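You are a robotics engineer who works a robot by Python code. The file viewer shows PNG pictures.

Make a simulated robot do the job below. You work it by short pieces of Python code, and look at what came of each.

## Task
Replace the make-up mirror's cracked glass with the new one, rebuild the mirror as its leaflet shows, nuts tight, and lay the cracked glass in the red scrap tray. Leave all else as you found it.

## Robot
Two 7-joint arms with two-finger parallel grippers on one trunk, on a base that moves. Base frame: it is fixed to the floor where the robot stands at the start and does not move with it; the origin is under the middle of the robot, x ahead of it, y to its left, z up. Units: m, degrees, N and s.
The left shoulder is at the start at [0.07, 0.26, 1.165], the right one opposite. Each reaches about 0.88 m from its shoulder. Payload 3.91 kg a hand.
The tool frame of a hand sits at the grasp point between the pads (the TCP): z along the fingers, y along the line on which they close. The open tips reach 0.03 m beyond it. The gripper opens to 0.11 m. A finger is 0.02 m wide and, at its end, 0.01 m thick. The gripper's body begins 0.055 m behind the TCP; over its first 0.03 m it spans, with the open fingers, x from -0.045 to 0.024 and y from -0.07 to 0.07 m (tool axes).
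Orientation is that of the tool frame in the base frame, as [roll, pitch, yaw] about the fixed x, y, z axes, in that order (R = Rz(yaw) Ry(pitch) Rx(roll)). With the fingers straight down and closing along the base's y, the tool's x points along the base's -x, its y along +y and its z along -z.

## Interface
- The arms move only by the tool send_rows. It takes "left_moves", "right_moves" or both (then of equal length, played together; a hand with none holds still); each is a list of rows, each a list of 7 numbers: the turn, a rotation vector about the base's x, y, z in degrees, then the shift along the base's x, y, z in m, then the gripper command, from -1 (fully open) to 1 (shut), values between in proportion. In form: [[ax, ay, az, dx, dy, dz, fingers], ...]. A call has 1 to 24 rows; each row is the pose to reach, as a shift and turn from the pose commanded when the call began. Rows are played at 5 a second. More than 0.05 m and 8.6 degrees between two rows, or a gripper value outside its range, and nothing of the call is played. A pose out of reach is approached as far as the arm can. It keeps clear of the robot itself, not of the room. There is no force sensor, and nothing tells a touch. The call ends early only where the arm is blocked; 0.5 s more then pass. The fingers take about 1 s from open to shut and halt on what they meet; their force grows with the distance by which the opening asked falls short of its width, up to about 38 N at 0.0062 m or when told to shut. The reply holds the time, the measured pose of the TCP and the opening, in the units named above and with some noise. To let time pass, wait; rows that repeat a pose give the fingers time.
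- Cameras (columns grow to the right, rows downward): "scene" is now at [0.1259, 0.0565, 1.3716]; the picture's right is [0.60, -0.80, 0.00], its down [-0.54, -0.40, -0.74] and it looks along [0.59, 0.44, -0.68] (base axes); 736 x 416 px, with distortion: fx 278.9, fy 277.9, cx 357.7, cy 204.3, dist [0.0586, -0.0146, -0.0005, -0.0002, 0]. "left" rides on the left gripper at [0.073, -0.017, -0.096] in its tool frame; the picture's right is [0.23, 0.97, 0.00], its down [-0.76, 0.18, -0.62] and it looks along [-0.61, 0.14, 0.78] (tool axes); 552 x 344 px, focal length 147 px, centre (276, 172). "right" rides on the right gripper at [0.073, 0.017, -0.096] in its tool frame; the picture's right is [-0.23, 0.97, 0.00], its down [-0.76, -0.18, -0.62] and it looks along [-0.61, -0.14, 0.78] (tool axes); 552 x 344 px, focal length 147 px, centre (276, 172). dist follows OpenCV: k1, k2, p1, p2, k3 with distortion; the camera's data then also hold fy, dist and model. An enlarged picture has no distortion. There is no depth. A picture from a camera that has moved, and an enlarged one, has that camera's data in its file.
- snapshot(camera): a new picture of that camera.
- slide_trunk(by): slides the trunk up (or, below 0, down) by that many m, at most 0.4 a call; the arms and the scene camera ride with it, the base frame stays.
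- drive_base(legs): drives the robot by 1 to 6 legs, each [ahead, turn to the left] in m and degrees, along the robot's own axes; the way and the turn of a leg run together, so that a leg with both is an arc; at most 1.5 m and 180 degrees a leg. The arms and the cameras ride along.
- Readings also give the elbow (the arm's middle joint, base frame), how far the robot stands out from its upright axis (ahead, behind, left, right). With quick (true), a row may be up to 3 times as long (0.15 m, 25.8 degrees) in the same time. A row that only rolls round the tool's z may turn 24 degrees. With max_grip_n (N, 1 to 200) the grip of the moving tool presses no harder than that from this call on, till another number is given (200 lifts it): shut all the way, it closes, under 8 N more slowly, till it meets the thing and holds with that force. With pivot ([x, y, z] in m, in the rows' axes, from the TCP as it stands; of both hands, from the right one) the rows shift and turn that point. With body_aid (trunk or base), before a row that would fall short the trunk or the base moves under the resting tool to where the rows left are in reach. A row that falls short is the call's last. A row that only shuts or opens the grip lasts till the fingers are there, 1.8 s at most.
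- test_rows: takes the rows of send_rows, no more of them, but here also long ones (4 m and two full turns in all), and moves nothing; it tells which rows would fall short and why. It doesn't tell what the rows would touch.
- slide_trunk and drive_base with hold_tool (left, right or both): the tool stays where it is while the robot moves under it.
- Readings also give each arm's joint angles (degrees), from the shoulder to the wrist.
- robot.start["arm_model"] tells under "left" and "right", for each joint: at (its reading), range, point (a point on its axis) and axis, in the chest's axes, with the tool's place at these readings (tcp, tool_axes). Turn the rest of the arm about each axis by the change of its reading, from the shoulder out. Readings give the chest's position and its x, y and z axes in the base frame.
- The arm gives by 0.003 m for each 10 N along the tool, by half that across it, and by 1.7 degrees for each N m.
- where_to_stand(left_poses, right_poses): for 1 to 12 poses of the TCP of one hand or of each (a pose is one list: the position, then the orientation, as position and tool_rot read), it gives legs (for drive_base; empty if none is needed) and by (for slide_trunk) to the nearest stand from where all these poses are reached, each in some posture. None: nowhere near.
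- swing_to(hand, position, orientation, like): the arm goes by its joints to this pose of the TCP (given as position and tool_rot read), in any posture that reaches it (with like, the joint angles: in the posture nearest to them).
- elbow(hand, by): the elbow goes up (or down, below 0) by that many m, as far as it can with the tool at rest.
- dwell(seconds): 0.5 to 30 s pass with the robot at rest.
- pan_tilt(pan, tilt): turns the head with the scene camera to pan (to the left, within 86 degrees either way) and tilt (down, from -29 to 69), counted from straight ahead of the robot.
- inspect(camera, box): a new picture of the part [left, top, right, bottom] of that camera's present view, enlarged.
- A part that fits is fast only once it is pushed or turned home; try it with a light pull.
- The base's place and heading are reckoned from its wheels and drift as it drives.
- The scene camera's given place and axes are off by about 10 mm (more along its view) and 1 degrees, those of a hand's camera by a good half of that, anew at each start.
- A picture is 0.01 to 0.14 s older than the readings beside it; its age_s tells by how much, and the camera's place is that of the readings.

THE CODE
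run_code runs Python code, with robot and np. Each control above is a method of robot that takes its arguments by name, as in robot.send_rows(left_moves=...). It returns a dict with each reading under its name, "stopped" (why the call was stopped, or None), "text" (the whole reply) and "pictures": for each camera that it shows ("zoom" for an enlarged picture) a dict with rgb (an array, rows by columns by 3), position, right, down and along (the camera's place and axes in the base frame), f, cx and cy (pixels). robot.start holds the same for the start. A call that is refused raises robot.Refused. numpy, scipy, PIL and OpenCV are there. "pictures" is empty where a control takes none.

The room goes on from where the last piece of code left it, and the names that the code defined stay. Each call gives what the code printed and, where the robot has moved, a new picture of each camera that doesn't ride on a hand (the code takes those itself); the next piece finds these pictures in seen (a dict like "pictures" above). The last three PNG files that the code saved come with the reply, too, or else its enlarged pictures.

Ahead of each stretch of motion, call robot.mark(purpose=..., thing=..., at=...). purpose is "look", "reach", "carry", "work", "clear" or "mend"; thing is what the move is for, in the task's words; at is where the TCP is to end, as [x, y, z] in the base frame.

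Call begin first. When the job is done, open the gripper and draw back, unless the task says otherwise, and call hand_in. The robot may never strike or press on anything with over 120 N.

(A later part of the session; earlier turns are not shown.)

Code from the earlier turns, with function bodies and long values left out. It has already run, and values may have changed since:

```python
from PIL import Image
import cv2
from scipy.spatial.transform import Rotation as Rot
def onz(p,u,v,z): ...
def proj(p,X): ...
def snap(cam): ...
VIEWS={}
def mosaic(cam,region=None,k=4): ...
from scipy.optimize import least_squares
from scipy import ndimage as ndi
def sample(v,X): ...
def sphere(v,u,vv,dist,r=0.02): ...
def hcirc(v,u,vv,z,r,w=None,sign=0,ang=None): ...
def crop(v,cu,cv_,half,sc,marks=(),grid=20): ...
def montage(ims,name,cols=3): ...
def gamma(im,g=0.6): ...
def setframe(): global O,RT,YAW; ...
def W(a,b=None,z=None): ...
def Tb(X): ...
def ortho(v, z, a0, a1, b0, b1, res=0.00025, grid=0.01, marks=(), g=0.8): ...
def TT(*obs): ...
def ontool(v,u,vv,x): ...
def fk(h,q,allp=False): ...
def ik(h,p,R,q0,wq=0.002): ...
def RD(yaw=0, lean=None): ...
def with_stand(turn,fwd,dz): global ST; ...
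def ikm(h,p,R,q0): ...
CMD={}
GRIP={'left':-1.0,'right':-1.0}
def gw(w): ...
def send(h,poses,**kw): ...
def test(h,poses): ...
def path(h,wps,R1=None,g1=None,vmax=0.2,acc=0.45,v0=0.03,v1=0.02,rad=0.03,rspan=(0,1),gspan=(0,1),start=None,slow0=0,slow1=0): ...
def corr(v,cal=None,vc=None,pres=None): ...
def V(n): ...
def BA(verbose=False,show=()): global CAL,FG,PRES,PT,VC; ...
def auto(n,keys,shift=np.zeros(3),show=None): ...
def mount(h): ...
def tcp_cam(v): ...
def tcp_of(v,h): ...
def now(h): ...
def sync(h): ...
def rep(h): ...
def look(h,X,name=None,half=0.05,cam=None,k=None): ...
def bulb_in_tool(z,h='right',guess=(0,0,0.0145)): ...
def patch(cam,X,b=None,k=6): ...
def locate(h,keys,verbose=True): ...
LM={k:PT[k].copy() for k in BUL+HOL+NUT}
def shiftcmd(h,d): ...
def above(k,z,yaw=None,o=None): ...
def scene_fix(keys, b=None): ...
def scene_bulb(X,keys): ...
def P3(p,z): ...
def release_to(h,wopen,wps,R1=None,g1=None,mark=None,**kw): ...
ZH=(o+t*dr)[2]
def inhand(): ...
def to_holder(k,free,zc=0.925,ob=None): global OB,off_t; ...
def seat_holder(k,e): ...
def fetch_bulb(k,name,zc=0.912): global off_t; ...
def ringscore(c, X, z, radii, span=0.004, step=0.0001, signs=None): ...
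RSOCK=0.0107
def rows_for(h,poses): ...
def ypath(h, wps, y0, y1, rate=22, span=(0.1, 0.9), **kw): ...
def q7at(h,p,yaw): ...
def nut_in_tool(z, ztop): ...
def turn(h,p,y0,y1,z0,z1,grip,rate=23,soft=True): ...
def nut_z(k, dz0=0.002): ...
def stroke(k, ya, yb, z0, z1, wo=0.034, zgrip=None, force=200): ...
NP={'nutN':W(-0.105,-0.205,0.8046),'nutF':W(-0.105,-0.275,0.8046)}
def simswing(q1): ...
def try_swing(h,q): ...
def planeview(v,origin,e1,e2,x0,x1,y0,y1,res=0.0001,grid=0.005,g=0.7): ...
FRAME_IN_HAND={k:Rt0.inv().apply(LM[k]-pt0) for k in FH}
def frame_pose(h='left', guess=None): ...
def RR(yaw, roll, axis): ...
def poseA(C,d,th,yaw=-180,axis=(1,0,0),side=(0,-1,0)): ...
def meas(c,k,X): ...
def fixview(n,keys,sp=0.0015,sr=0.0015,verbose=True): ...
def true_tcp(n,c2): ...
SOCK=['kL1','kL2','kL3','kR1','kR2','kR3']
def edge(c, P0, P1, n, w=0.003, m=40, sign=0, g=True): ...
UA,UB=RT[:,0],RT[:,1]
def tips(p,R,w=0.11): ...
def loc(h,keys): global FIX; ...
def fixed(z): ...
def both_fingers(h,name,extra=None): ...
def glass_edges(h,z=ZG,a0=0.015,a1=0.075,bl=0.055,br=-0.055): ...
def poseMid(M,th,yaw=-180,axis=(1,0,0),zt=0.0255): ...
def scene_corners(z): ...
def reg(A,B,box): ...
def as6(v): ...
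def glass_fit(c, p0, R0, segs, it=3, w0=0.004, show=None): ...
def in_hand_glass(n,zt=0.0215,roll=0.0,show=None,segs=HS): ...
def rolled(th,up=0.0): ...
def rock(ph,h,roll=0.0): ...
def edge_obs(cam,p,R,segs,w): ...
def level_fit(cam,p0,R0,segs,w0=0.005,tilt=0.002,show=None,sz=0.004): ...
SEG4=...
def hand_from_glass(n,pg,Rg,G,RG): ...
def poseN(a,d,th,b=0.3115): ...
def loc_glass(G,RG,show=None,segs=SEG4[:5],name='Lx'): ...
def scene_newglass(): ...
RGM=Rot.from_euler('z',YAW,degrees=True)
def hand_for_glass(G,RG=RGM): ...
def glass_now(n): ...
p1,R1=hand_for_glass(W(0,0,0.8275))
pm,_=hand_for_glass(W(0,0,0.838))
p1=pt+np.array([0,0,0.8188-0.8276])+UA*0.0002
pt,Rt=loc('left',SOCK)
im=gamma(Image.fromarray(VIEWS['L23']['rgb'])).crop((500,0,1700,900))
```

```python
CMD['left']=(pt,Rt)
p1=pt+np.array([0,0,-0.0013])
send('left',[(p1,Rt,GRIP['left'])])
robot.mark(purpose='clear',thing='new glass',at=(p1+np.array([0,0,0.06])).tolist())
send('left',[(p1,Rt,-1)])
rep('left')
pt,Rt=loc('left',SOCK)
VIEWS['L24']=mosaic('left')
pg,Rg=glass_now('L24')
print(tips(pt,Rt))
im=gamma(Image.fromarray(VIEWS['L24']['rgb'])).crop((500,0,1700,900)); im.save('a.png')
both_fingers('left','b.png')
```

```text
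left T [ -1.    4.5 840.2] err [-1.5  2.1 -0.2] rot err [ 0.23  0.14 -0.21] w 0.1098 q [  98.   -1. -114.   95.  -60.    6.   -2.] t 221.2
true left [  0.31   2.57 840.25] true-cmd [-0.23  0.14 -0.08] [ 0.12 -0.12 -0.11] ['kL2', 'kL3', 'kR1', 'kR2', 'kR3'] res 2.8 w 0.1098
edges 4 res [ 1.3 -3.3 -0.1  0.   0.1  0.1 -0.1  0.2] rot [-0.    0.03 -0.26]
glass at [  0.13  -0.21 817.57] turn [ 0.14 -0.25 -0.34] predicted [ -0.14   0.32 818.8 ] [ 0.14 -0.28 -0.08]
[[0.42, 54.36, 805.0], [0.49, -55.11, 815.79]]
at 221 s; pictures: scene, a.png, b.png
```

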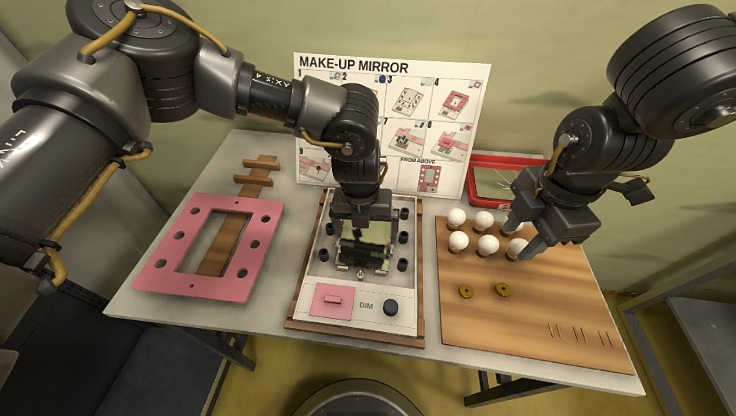

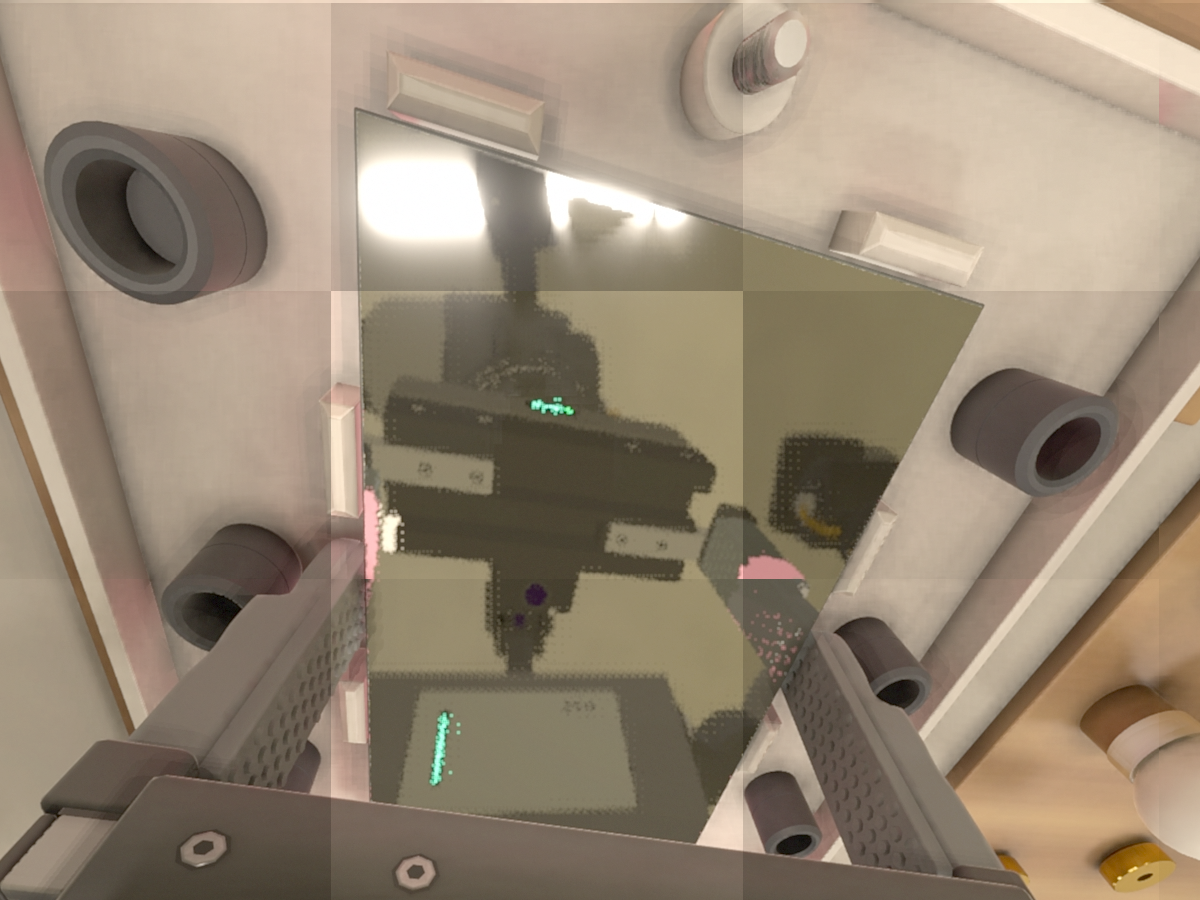

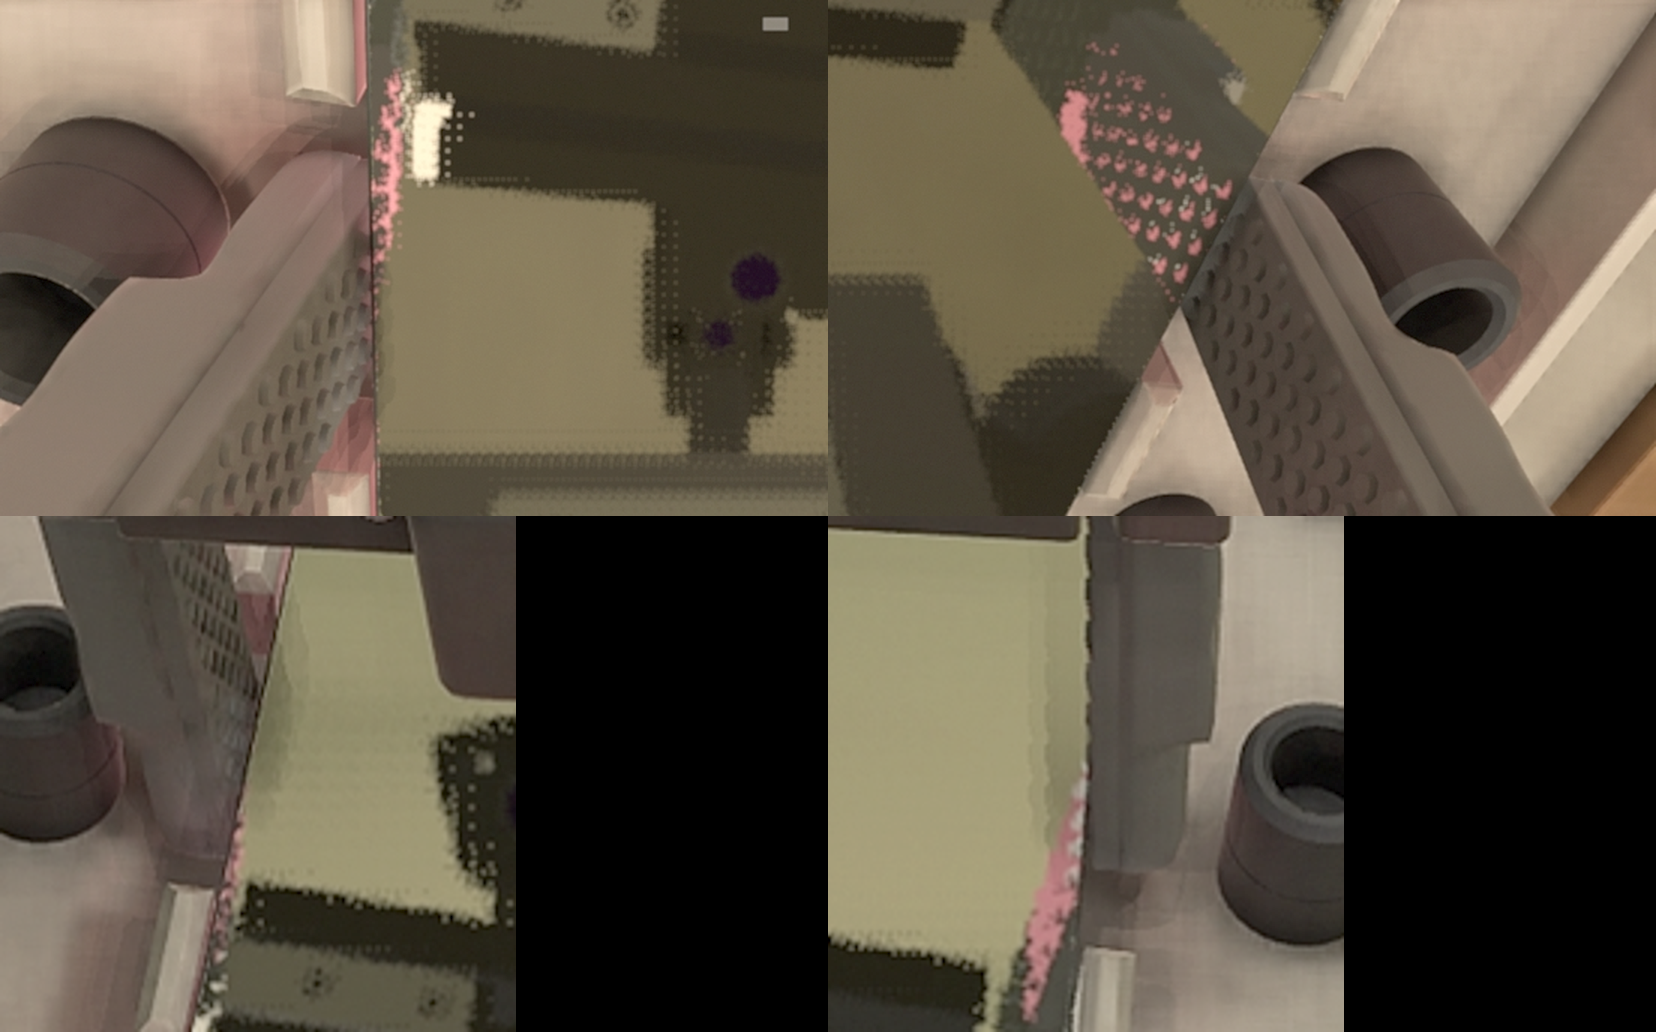

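```python
CMD['left']=(pt,Rt)
up=-Rt.apply([0,0,1])
w1=pt+up*0.004; w2=pt+up*0.009+UB*0.0010; w3=pt+up*0.035+UB*0.0015
robot.mark(purpose='clear',thing='new glass',at=w3.tolist())
ps=path('left',[w1,w2,w3],vmax=0.06,v0=0.010,acc=0.25,slow0=0.006,rad=0.002,v1=0.03)
print(len(ps),[(Tb(p[0])*1000).round(1).tolist() for p in ps])
send('left',ps)
rep('left')
pt,Rt=loc('left',SOCK)
VIEWS['L25']=mosaic('left')
c=fixed(VIEWS['L25']); pg,Rg=level_fit(c,W(0,0,0.8183),RGM,SEG4[:5],w0=0.002,tilt=0.01); print((Tb(pg)*1000).round(2),np.degrees((Rg*RGM.inv()).as_rotvec()@RT).round(2))
im=gamma(Image.fromarray(VIEWS['L25']['rgb'])).crop((500,0,1700,900)); im.save('a.png')
z=look('left',W(0,0,0.82),'b.png',0.11,cam='scene')
```

```text
7 [[0.3, 2.7, 842.0], [0.3, 3.0, 843.7], [0.3, 3.3, 845.3], [0.3, 4.0, 847.9], [0.2, 5.3, 856.4], [0.2, 6.5, 866.7], [0.1, 7.5, 875.1]]
left T [ -0.1   7.9 874. ] err [-0.3  0.4 -1.1] rot err [-0.24  0.31  0.  ] w 0.1098 q [ 101.    1. -111.   97.  -62.    9.   -1.] t 223.1
true left [  0.15   6.58 873.6 ] true-cmd [ 0.   -0.92 -1.49] [-0.38  0.06 -0.  ] ['kL1', 'kL2', 'kL3', 'kR1', 'kR2', 'kR3'] res 3.9 w 0.1098
edges 5 res [ 0.6  0.1 -0.7 -0.4  0.7 -0.7 -0.1 -0.1 -1.1  2.1] rot [-0.13 -0.43 -0.12]
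[ -0.16   0.42 818.17] [-0.13 -0.43 -0.12]
at 223 s; pictures: scene, a.png, b.png
```

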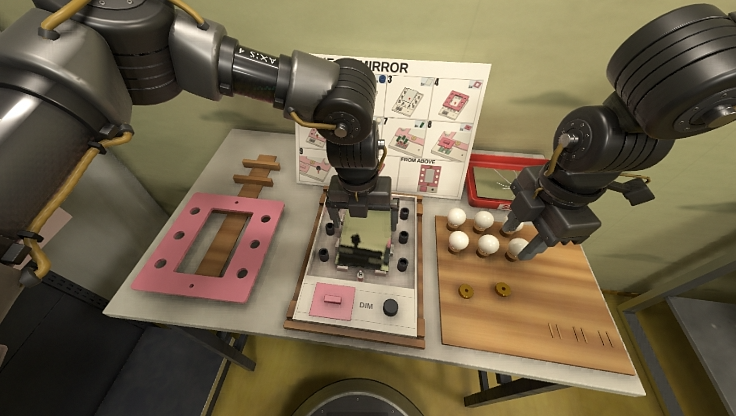

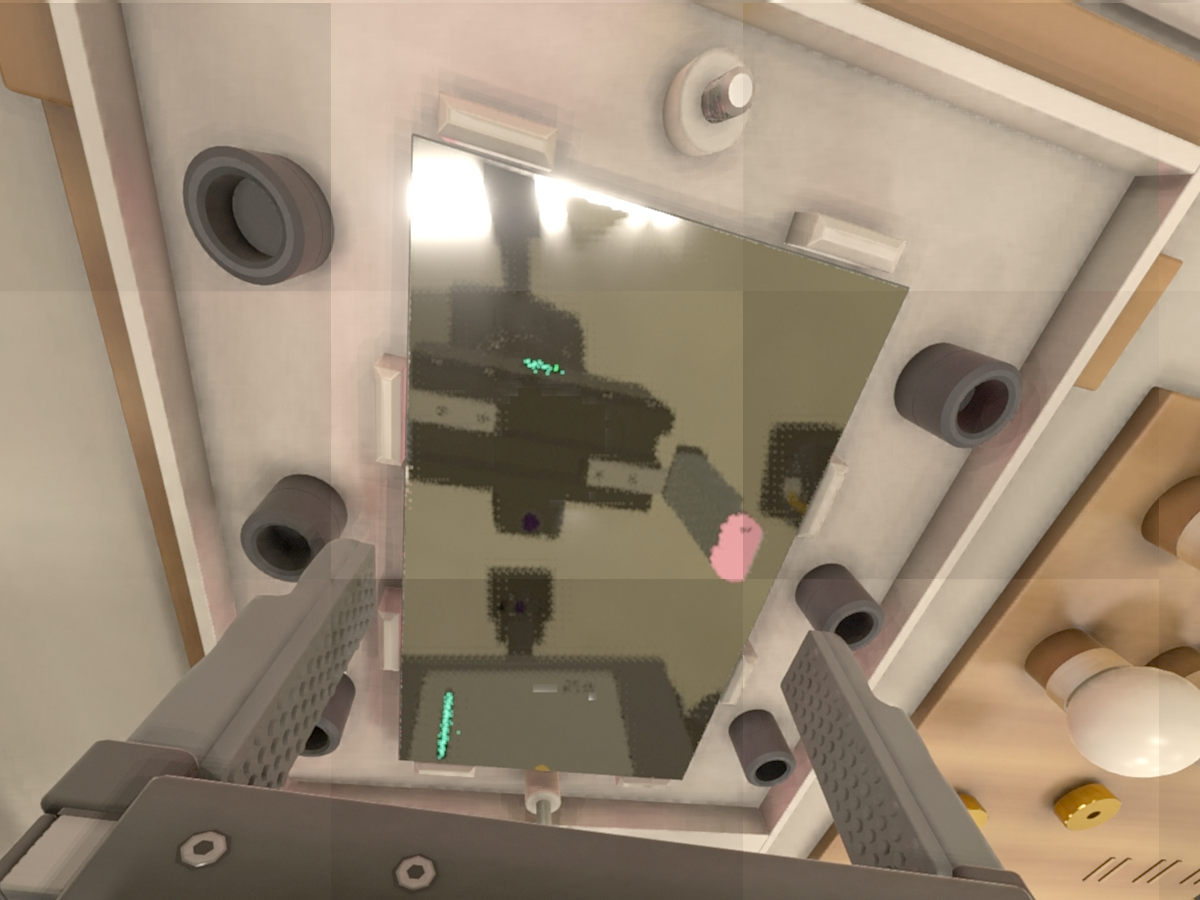

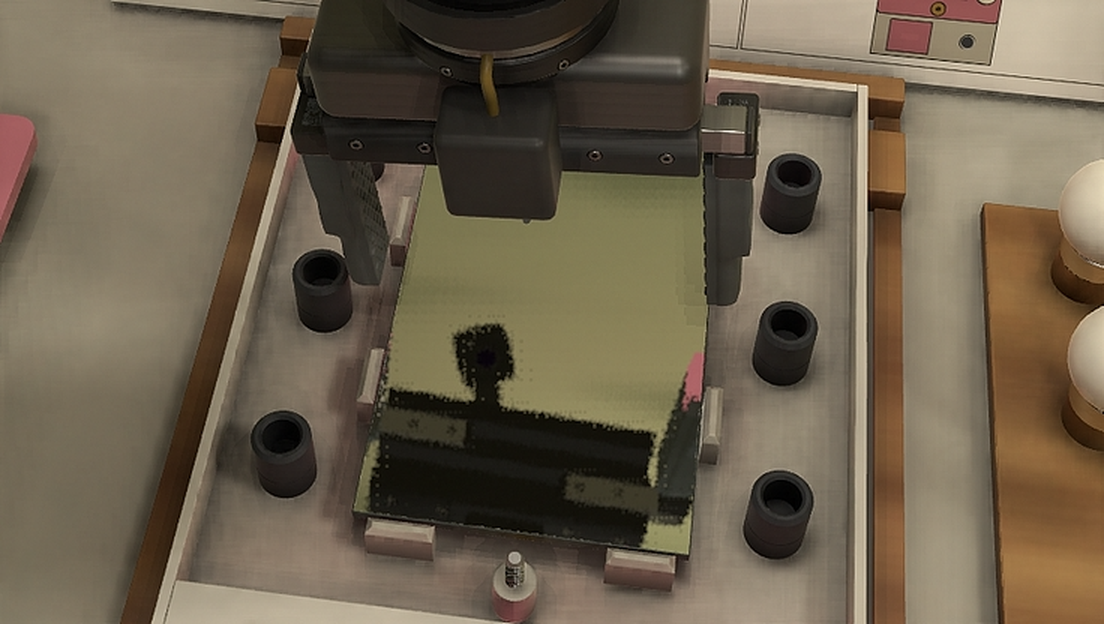

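```python
print('FRAME_IN_HAND',FRAME_IN_HAND, RSOCK)
HOLES={k:Tb(LM[k]) for k in ['sL1','sL2','sL3','sR1','sR2','sR3']}
print({k:(v*1000).round(1) for k,v in HOLES.items()})
d,b,n=scene_fix(['kL1','kL2','kR1','kR2','kR3']); print(d@RT*1000,n)
for k,v in HOLES.items():
    X=W(v[0]-0.065,v[1]+0.312,0.828); c=corr(patch('scene',X,b)); c['position']=c['position']+d
    Y,q=ringscore(c,X,X[2],[(RSOCK,0)],span=0.006); print(k,((Tb(Y)-v)*1000).round(1),round(q*100,1))
z=look('left',W(-0.065,0.312,0.82),'b.png',0.15,cam='scene')
```

```text
FRAME_IN_HAND {'sL1': array([-0.0654, -0.0021,  0.0241]), 'sL2': array([ 0.0006, -0.0021,  0.0241]), 'sL3': array([ 0.0666, -0.0021,  0.0242]), 'sR1': array([-0.0658,  0.1622,  0.0239]), 'sR2': array([0.0004, 0.1622, 0.0239]), 'sR3': array([0.0666, 0.1622, 0.024 ])} 0.0107
{'sL1': array([-66.4,  82. , 828.2]), 'sL2': array([ -0.4,  81.9, 828.2]), 'sL3': array([ 65.7,  81.9, 828.2]), 'sR1': array([-66.8, -82.4, 828.2]), 'sR2': array([ -0.6, -82.4, 828.2]), 'sR3': array([ 65.6, -82.4, 828.2])}
[-0.5208 -0.0462  0.    ] 5
sL1 [-65.5 311.5  -0.2] 4.5
sL2 [-65.6 311.5  -0.2] 4.6
sL3 [-65.4 311.5  -0.2] 4.7
sR1 [-65.2 311.6  -0.2] 4.3
sR2 [-65.2 311.6  -0.2] 3.8
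sR3 [-65.3 311.5  -0.2] 4.8
at 223 s; pictures: b.png
```

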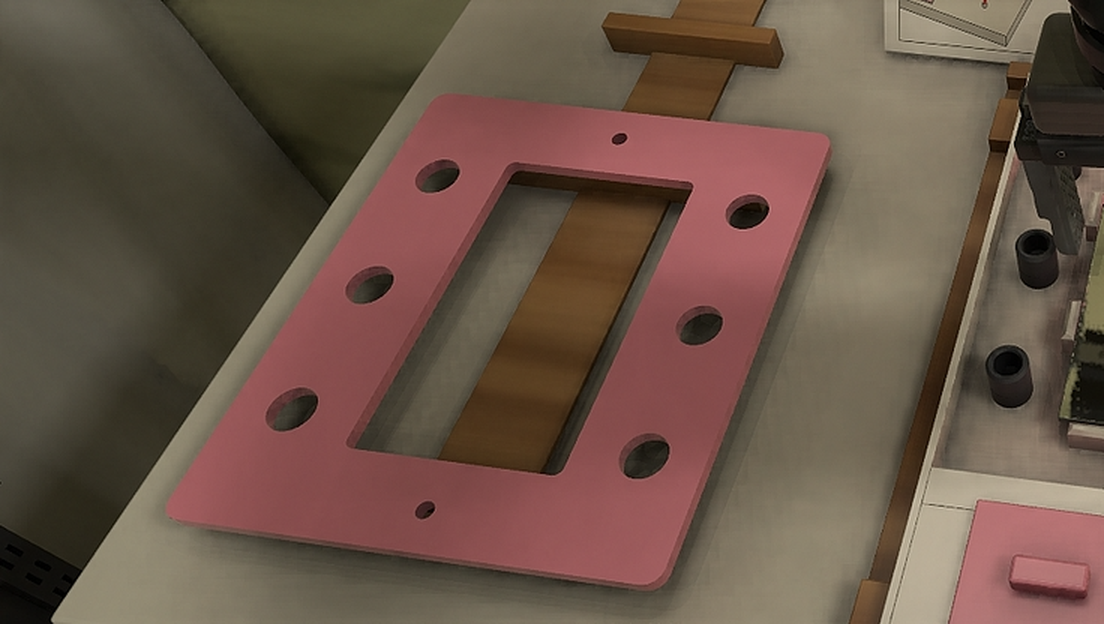

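```python
CMD['left']=(pt,Rt)
tg=W(-0.0664,0.3913,0.8523)
robot.mark(purpose='reach',thing='frame',at=tg.tolist())
ps=path('left',[W(0,0.012,0.902),P3(tg,0.902),tg],R1=RD(180),g1=gw(0.076),vmax=0.22,rad=[0.02,0.03],rspan=(0.05,0.6),gspan=(0.1,0.6),slow1=0.008,v1=0.025,v0=0.04)
print(len(ps),test('left',ps))
send('left',ps); rep('left')
def frame_in_hand(zt=None,guess=None):
    b=snap('left'); out={}
    for k,v in (guess or FRAME_IN_HAND).items():
        p,R=tcp_cam(b); X=p+R@v; z=patch('left',X,b)
        if z is None: continue
        c=corr(z); p,R=tcp_cam(z); X=p+R@v
        Y,q=ringscore(c,X,X[2],[(RSOCK,0)],span=0.005); out[k]=R.T@(Y-p); print(k,(out[k]*1000).round(2),((out[k]-v)*1000).round(2),round(q*100,1))
    return out
fh=frame_in_hand()
both_fingers('left','b.png')
```

```text
14 every row is in reach
left T [-66.  394.7 853.6] err [0.4 3.4 1.3] rot err [ 0.07  0.51 -0.17] w 0.0765 q [ 106.   52. -125.  112.  -66.    1.  -40.] t 226.5
sL1 [-64.56   0.75  24.11] [ 0.88  2.89 -0.01] 4.6
sL2 [ 0.79  0.7  24.13] [ 0.19  2.78 -0.  ] 3.6
sL3 [66.68  0.57 24.15] [ 0.03  2.63 -0.  ] 4.9
sR1 [-63.61 163.39  23.89] [ 2.14  1.17 -0.02] 3.4
sR2 [  1.52 164.09  23.92] [ 1.09  1.89 -0.01] 3.7
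sR3 [ 67.2  164.68  23.94] [ 0.6   2.47 -0.01] 4.1
at 227 s; pictures: scene, b.png
```

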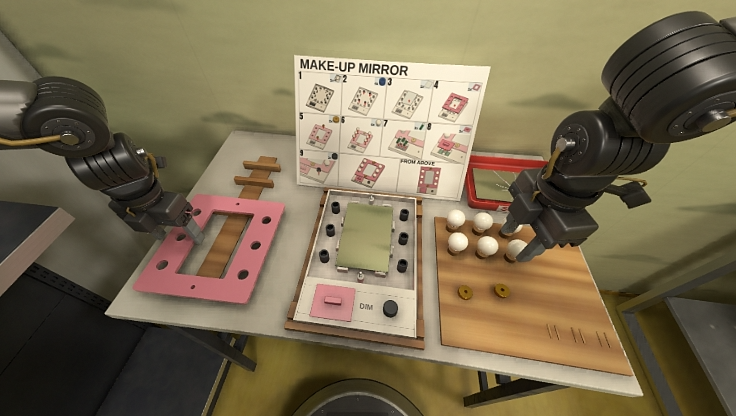

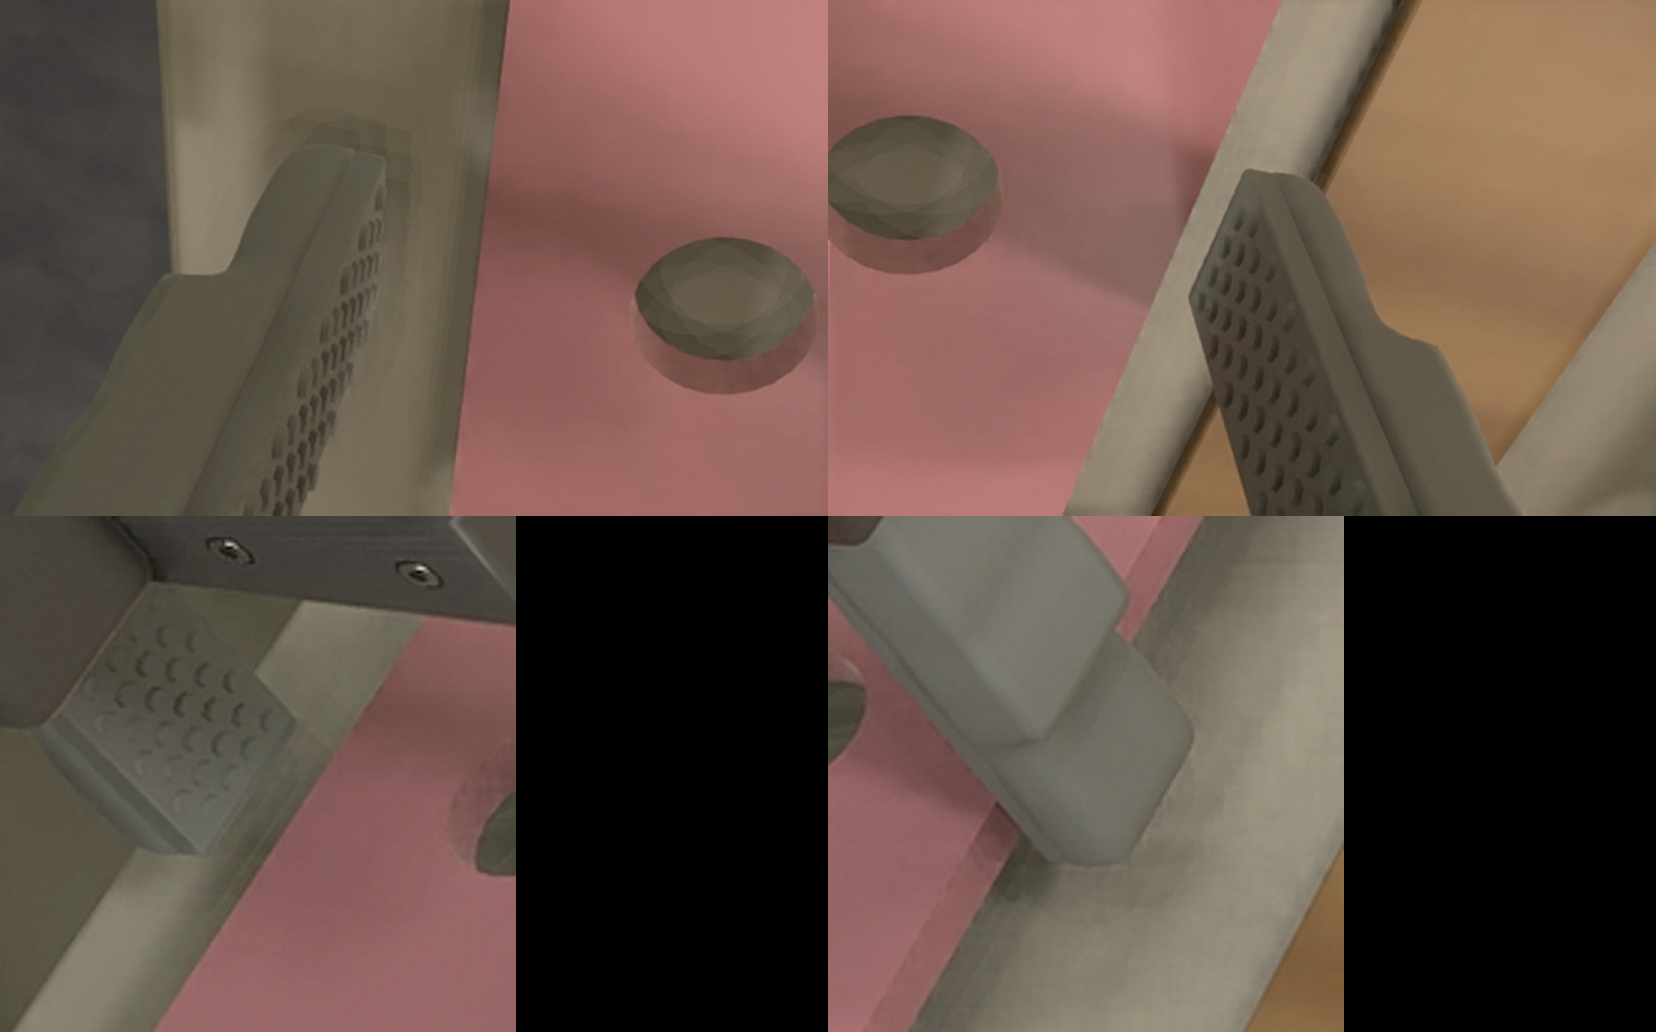

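```python
FM={'sL1':(-0.0662,0.08225),'sL2':(0,0.08225),'sL3':(0.0662,0.08225),'sR1':(-0.0662,-0.08225),'sR2':(0,-0.08225),'sR3':(0.0662,-0.08225)}
def frame_fit(pf,Rf,span=0.005,keys=None,tilt=0.01):
    # pose of the frame (top centre) in the tool frame, from its holes; pf,Rf = guess in the tool frame
    b=snap('left'); zs={}
    p,R=tcp_cam(b)
    for k in keys or FM:
        z=patch('left',p+R@(pf+Rf.apply([*FM[k],0])),b)
        if z is not None: zs[k]=z
    p0,R0=pf.copy(),Rf
    for it in range(2):
        ob=[]
        for k,z in zs.items():
            c=corr(z); p,R=tcp_cam(z); X=p+R@(pf+Rf.apply([*FM[k],0]))
            Y,q=ringscore(c,X,X[2],[(RSOCK,0)],span=span if it==0 else 0.0015); ob.append((c,p,R,k,proj(c,Y)[0],q))
        def f(x):
            Q=Rot.from_rotvec(x[3:])*R0
            return np.concatenate([x[:3]/0.01,x[3:]/[tilt,tilt,0.03]]+[(proj(c,p+R@(p0+x[:3]+Q.apply([*FM[k],0])))[0]-uv)/0.8 for c,p,R,k,uv,q in ob if q>0.02])
        s=least_squares(f,np.zeros(6),x_scale=0.001,loss='soft_l1'); pf=p0+s.x[:3]; Rf=Rot.from_rotvec(s.x[3:])*R0
    print('frame in tool',(pf*1000).round(2),np.degrees((Rf*RF0.inv()).as_rotvec()).round(2),'q',[round(o[5]*100,1) for o in ob],'res',s.fun[6:].round(1))
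    return pf,Rf
RF0=Rot.from_matrix(np.diag([1.,-1,-1]))
pf,Rf=frame_fit(np.array([0.001,0.0825,0.025]),RF0)
```

```text
frame in tool [ 0.71 83.   24.66] [ 0.04  0.46 -0.18] q [4.7, 3.7, 4.9, 3.6, 3.7, 4.1] res [-0.  -0.1 -0.   0.   0.1  0.  -0.   0.1  0.1  0.2 -0.1 -0.2]
at 227 s; pictures: 1424_zoom.png, 1425_zoom.png, 1426_zoom.png
```

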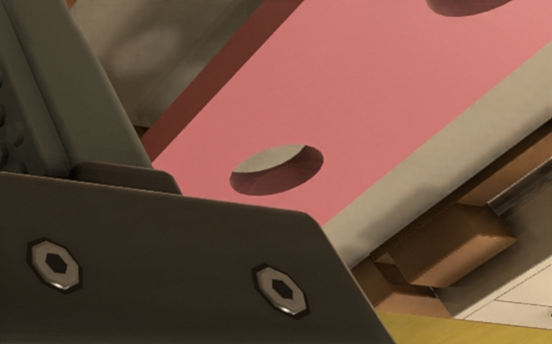

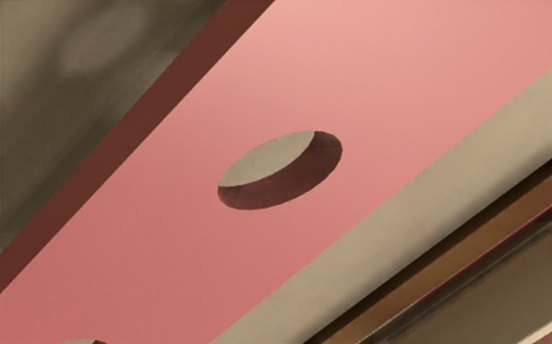

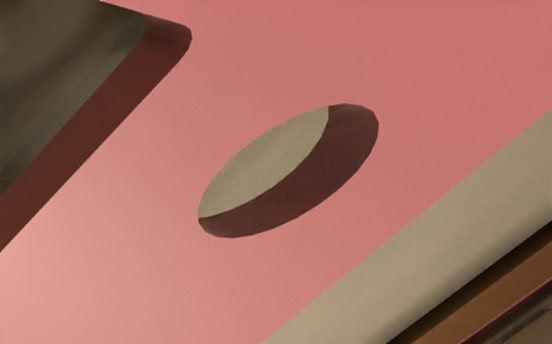

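```python
p,R=CMD['left']
Fw=p+R.apply(pf); RFw=R*Rf
R1=RFw*RF0.inv(); p1=Fw-R1.apply([0.0003,0.08005,0.0238])
send('left',[((p+p1)/2,R1,gw(0.072)),(p1,R1,gw(0.068)),(p1,R1,1)],max_grip_n=200)
rep('left')
pf,Rf=frame_fit(np.array([0.0003,0.08005,0.0238]),RF0)
im=gamma(Image.fromarray(snap('left')['rgb']).resize((1104,688))); im.save('a.png')
```

```text
left T [-67.6 391.4 851. ] err [-1.2  3.1 -0.5] rot err [ 0.05  0.42 -0.21] w 0.0595 q [ 106.   52. -125.  113.  -66.    0.  -39.] t 227.9
frame in tool [-0.   80.22 23.82] [-0.06 -0.07 -0.16] q [4.7, 3.3, 4.9, 3.6, 3.8, 4.2] res [-0.  0. -0.  0.  0.  0. -0. -0. -0. -0.  0.  0.]
at 228 s; pictures: scene, a.png
```

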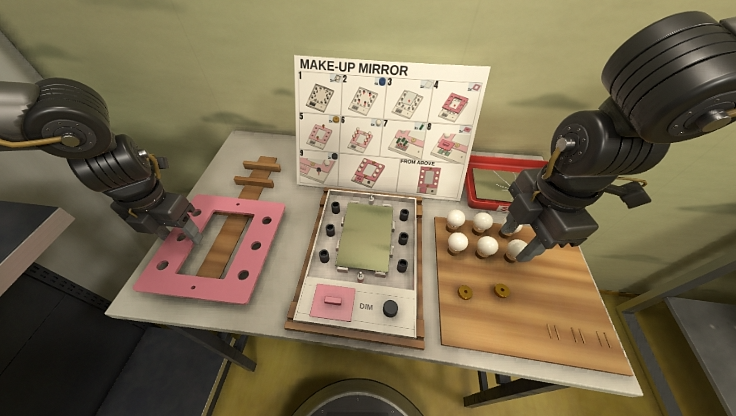

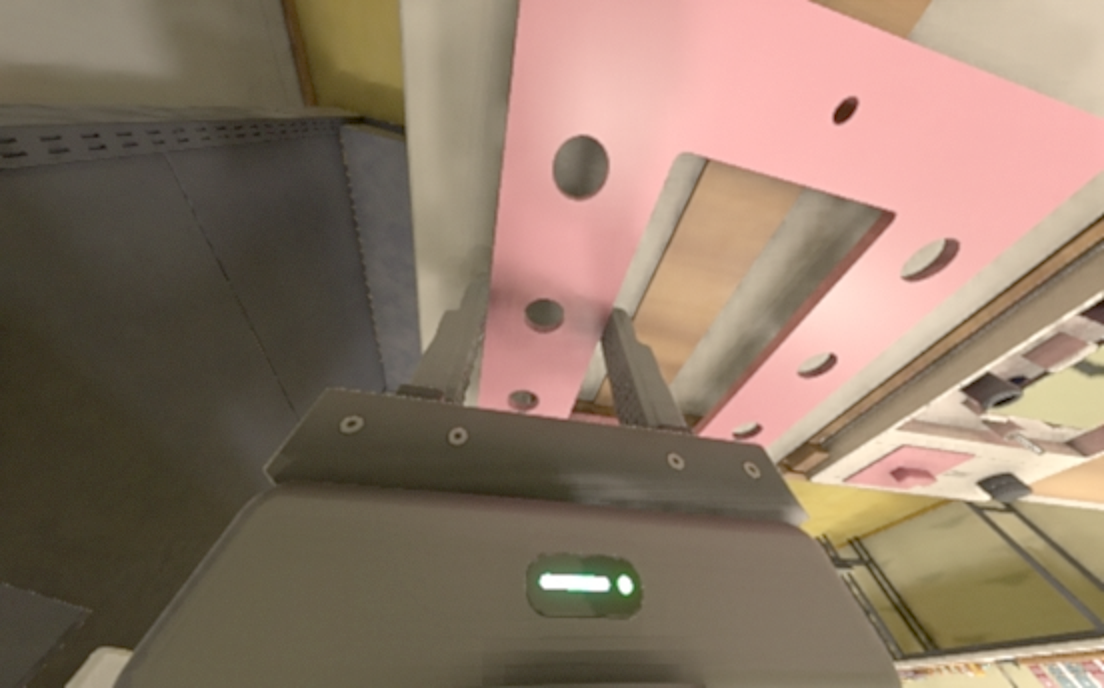

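```python
d,b,n=scene_fix(SOCK); print((d@RT*1000).round(2),n)
for k in SOCK:
    z=patch('scene',LM[k],b); c=corr(z); uv,a,q,ok=meas(c,k,LM[k]); print(k,((onz(c,*uv,LM[k][2])+d-LM[k])@RT*1000).round(2),round(q,1))
cL=fixview(corr(VIEWS['L25']),SOCK)
for h in ['00','01','02','10','11','12']:
    X=P3(LM['h'+h],ZH); c=corr(patch('scene',X,b)); c['position']=c['position']+d
    uv,a,q=sphere(c,*proj(c,X)[0],np.linalg.norm(X-c['position']),0.0191); Y=onz(c,*uv,ZH)
    try:
        uv2,a2,q2=sphere(cL,*proj(cL,X)[0],np.linalg.norm(X-cL['position']),0.0191); Y2=onz(cL,*uv2,ZH)
    except Exception as e: Y2=X*np.nan;q2=0
    print(h,((Y-X)@RT*1000).round(2),round(q,2),((Y2-X)@RT*1000).round(2),round(q2,2))
    LM['bH'+h]=Y
z=look('left',W(0,0,0.82),'b.png',0.13,cam='scene')
```

```text
[-0.41 -0.1   0.  ] 6
kL1 [-0.04 -0.14  0.  ] 4.5
kL2 [-0.14 -0.11  0.  ] 4.9
kL3 [ 0.09 -0.07  0.  ] 4.9
kR1 [0.01 0.04 0.  ] 4.3
kR2 [0.01 0.04 0.  ] 4.9
kR3 [0.02 0.04 0.  ] 4.9
   kL1 [-1.6  1.8] 2.5
   kL2 [-1.1  1.8] 4.7
   kL3 [-0.4  1.2] 2.6
   kR1 [-1.  1.] 4.8
   kR2 [-0.5  1.3] 4.2
   kR3 [-0.4  1.6] 4.9
fix [-0.3 -1.  -0.1] [-0.15 -0.28 -0.  ] res 2.6 6
00 [-0.63 -0.29  0.  ] 0.97 [-0.23 -0.14  0.  ] 0.75
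01 [-1.49 -0.34  0.  ] 0.99 [-1.09 -0.17  0.  ] 0.71
02 [-1.48  0.15  0.  ] 0.71 [-1.23 -1.19  0.  ] 0.71
10 [-0.1  -1.28  0.  ] 0.92 [ 0.29 -1.41  0.  ] 0.82
11 [-0.05 -0.05  0.  ] 0.96 [ 0.45 -0.58  0.  ] 0.76
12 [-0.51 -0.76  0.  ] 0.49 [ 0.17 -2.08  0.  ] 0.69
at 228 s; pictures: b.png
```

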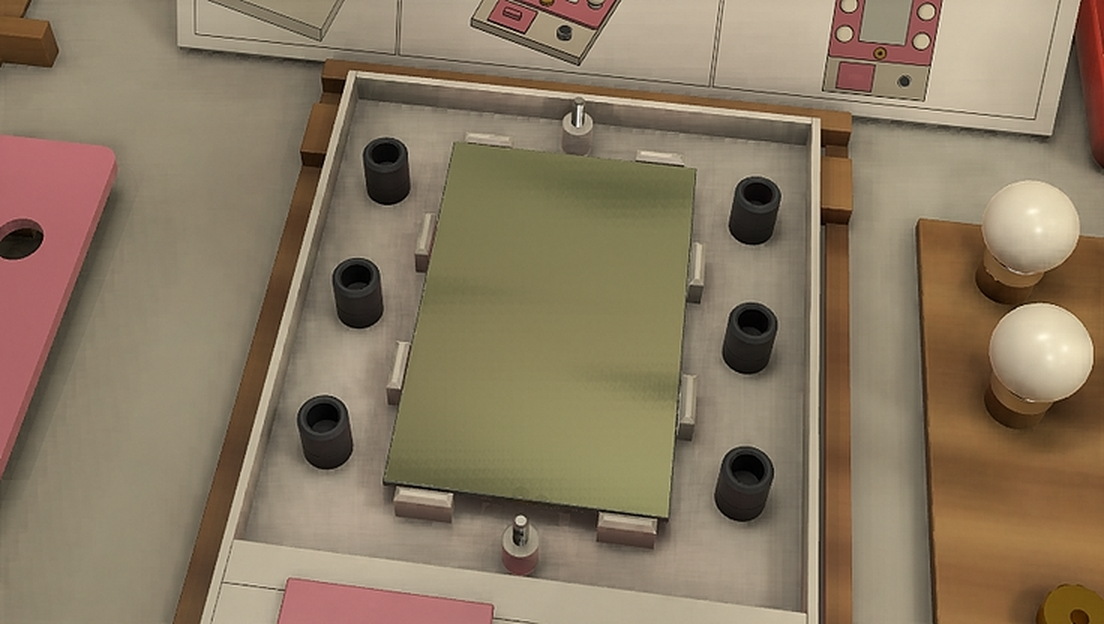

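```python
def topimg(c,X,half=0.03,res=0.0002):
    xs=np.arange(-half,half,res); A,B=np.meshgrid(xs,xs,indexing='ij')
    I=np.log(sample(c,X+A[...,None]*UA+B[...,None]*UB).astype(np.float32).mean(2)+12); return (ndi.gaussian_filter(I,1.2)-ndi.gaussian_filter(I,8)).astype(np.float32)
REFS={}
def store_ref(name,X,half=0.022):
    z=patch('scene',X,b); c=corr(z); ds=[]
    c['position']=c['position']+d
    REFS[name]=(X,half,topimg(c,X,half))
def match_ref(name,b):
    X,half,T=REFS[name]; c=corr(patch('scene',X,b)); I=topimg(c,X,half+0.005)
    M=cv2.matchTemplate(I,T,cv2.TM_CCOEFF_NORMED); i,j=np.unravel_index(np.argmax(M),M.shape)
    sub=lambda a,b_,c_:0.5*(a-c_)/(a-2*b_+c_)
    di=sub(M[i-1,j],M[i,j],M[i+1,j]); dj=sub(M[i,j-1],M[i,j],M[i,j+1])
    return -(UA*((i+di)*0.0002-0.005)+UB*((j+dj)*0.0002-0.005)),float(M[i,j])
def ref_fix(names=None,verbose=True):
    b=snap('scene'); ds=[]
    for n in names or REFS:
        try: dd,q=match_ref(n,b)
        except Exception as e: continue
        if verbose: print('  ref',n,(dd@RT*1000).round(2)[:2],round(q,2))
        if q>0.8: ds.append(dd)
    return np.median(ds,0),b
store_ref('cover',W(-0.165,0.052,0.825)); store_ref('dim',W(-0.165,-0.015,0.8215),0.016); store_ref('knob',W(-0.165,-0.062,0.83))
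store_ref('rimL',W(-0.20,0.105,0.82),0.015); store_ref('rimR',W(-0.20,-0.105,0.82),0.015)
montage([Image.fromarray(np.clip(128+400*T[::-1,::-1],0,255).astype(np.uint8)).convert('RGB') for X,h,T in REFS.values()],'a.png',5)
print(ref_fix()[0]@RT*1000)
print({k:(Tb(v)*1000).round(1) for k,v in NP.items()})
for k in NP:
    X=P3(NP[k],0.8185); c=corr(patch('scene',X,b)); c['position']=c['position']+d
    Y,q=ringscore(c,X,X[2],[(0.00335,0)],span=0.005); print(k,(Tb(Y)*1000).round(1),round(q*100,1))
```

```text
ref cover [-0.4  -0.09] 0.99
  ref dim [-0.41 -0.1 ] 0.98
  ref knob [-0.42 -0.1 ] 0.99
  ref rimL [-0.42 -0.11] 0.97
  ref rimR [-0.42 -0.11] 0.97
[-0.4148 -0.105   0.    ]
{'nutN': array([-105. , -205. ,  804.6]), 'nutF': array([ -90. , -275. ,  806.4])}
nutN [-104.3 -204.5  818.5] 5.0
nutF [ -90.2 -274.1  818.5] 5.0
at 228 s; pictures: a.png
```

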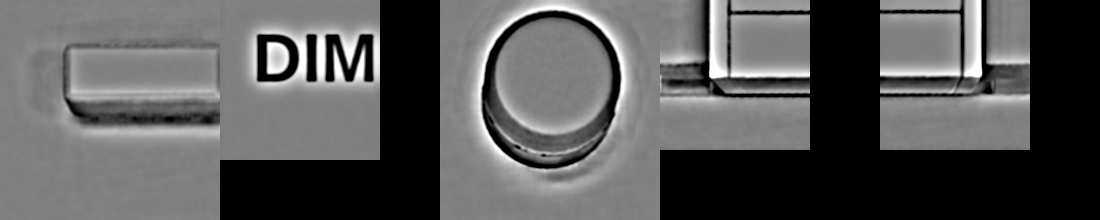

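```python
def hand_for_frame(F,RFw=RGM):
    R=RFw*Rf.inv(); return np.array(F)-R.apply(pf),R
p1,R1=hand_for_frame(W(0,0,0.8495)); p,R=CMD['left']
robot.mark(purpose='carry',thing='frame',at=hand_for_frame(W(0,0,0.8282))[0].tolist())
ps=path('left',[P3(p,0.897),P3(p1,0.897),p1],R1=R1,vmax=0.17,acc=0.3,rad=[0.025,0.018],slow0=0.004,v0=0.025,v1=0.015,rspan=(0.2,0.8))
print(len(ps),test('left',ps))
send('left',ps); rep('left')
pf,Rf=frame_fit(pf,Rf)
def frame_scene(Fg,RFg):
    dd,b=ref_fix(); out={}
    for k,v in FM.items():
        X=Fg+RFg.apply([*v,0]); c=corr(patch('scene',X,b)); c['position']=c['position']+dd
        Y,q=ringscore(c,X,X[2],[(RSOCK,0)],span=0.004); out[k]=(Tb(Y)[:2]-v,q); print(k,((Tb(Y)[:2]-v)*1000).round(2),round(Y[2]*1000,1),round(q*100,1))
    return out
p,R=now('left'); Fg=p+R.apply(pf); RFg=R*Rf; print('by readings',(Tb(Fg)*1000).round(2),np.degrees((RFg*RGM.inv()).as_rotvec()@RT).round(2))
fs=frame_scene(Fg,RFg)
VIEWS['L26']=mosaic('left'); im=gamma(Image.fromarray(VIEWS['L26']['rgb'])).crop((700,0,2200,1000)); im.save('a.png')
z=look('left',W(0,0,0.84),'b.png',0.13,cam='scene')
```

```text
14 every row is in reach
left T [ -1.5  82.2 874. ] err [-1.7  2.   0.6] rot err [ 0.54  0.08 -0.05] w 0.0595 q [ 102.    7. -113.  101.  -68.    7.   -4.] t 231.2
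frame in tool [ 0.01 80.21 23.85] [-0.01 -0.05 -0.17] q [3.5, 1.5, 4.9, 3.4, 3.0, 3.1] res [ 0. -0. -0. -0.  0.  0.  0.  0. -0. -0.]
by readings [ -1.81   2.27 849.36] [ 0.59  0.05 -0.05]
  ref cover [-0.43 -0.05] 0.97
  ref dim [-0.32  0.1 ] 0.98
  ref knob [-0.33 -0.09] 0.98
  ref rimL [-0.4  -0.05] 0.96
  ref rimR [-0.42  0.01] 0.97
sL1 [0.01 1.56] 850.3 3.7
sL2 [-0.05  1.31] 850.2 1.7
sL3 [-1.29 -1.71] 850.1 0.8
sR1 [0.5  1.58] 848.6 4.9
sR2 [0.6  1.49] 848.5 4.9
sR3 [0.82 1.47] 848.5 4.9
at 231 s; pictures: scene, a.png, b.png
```

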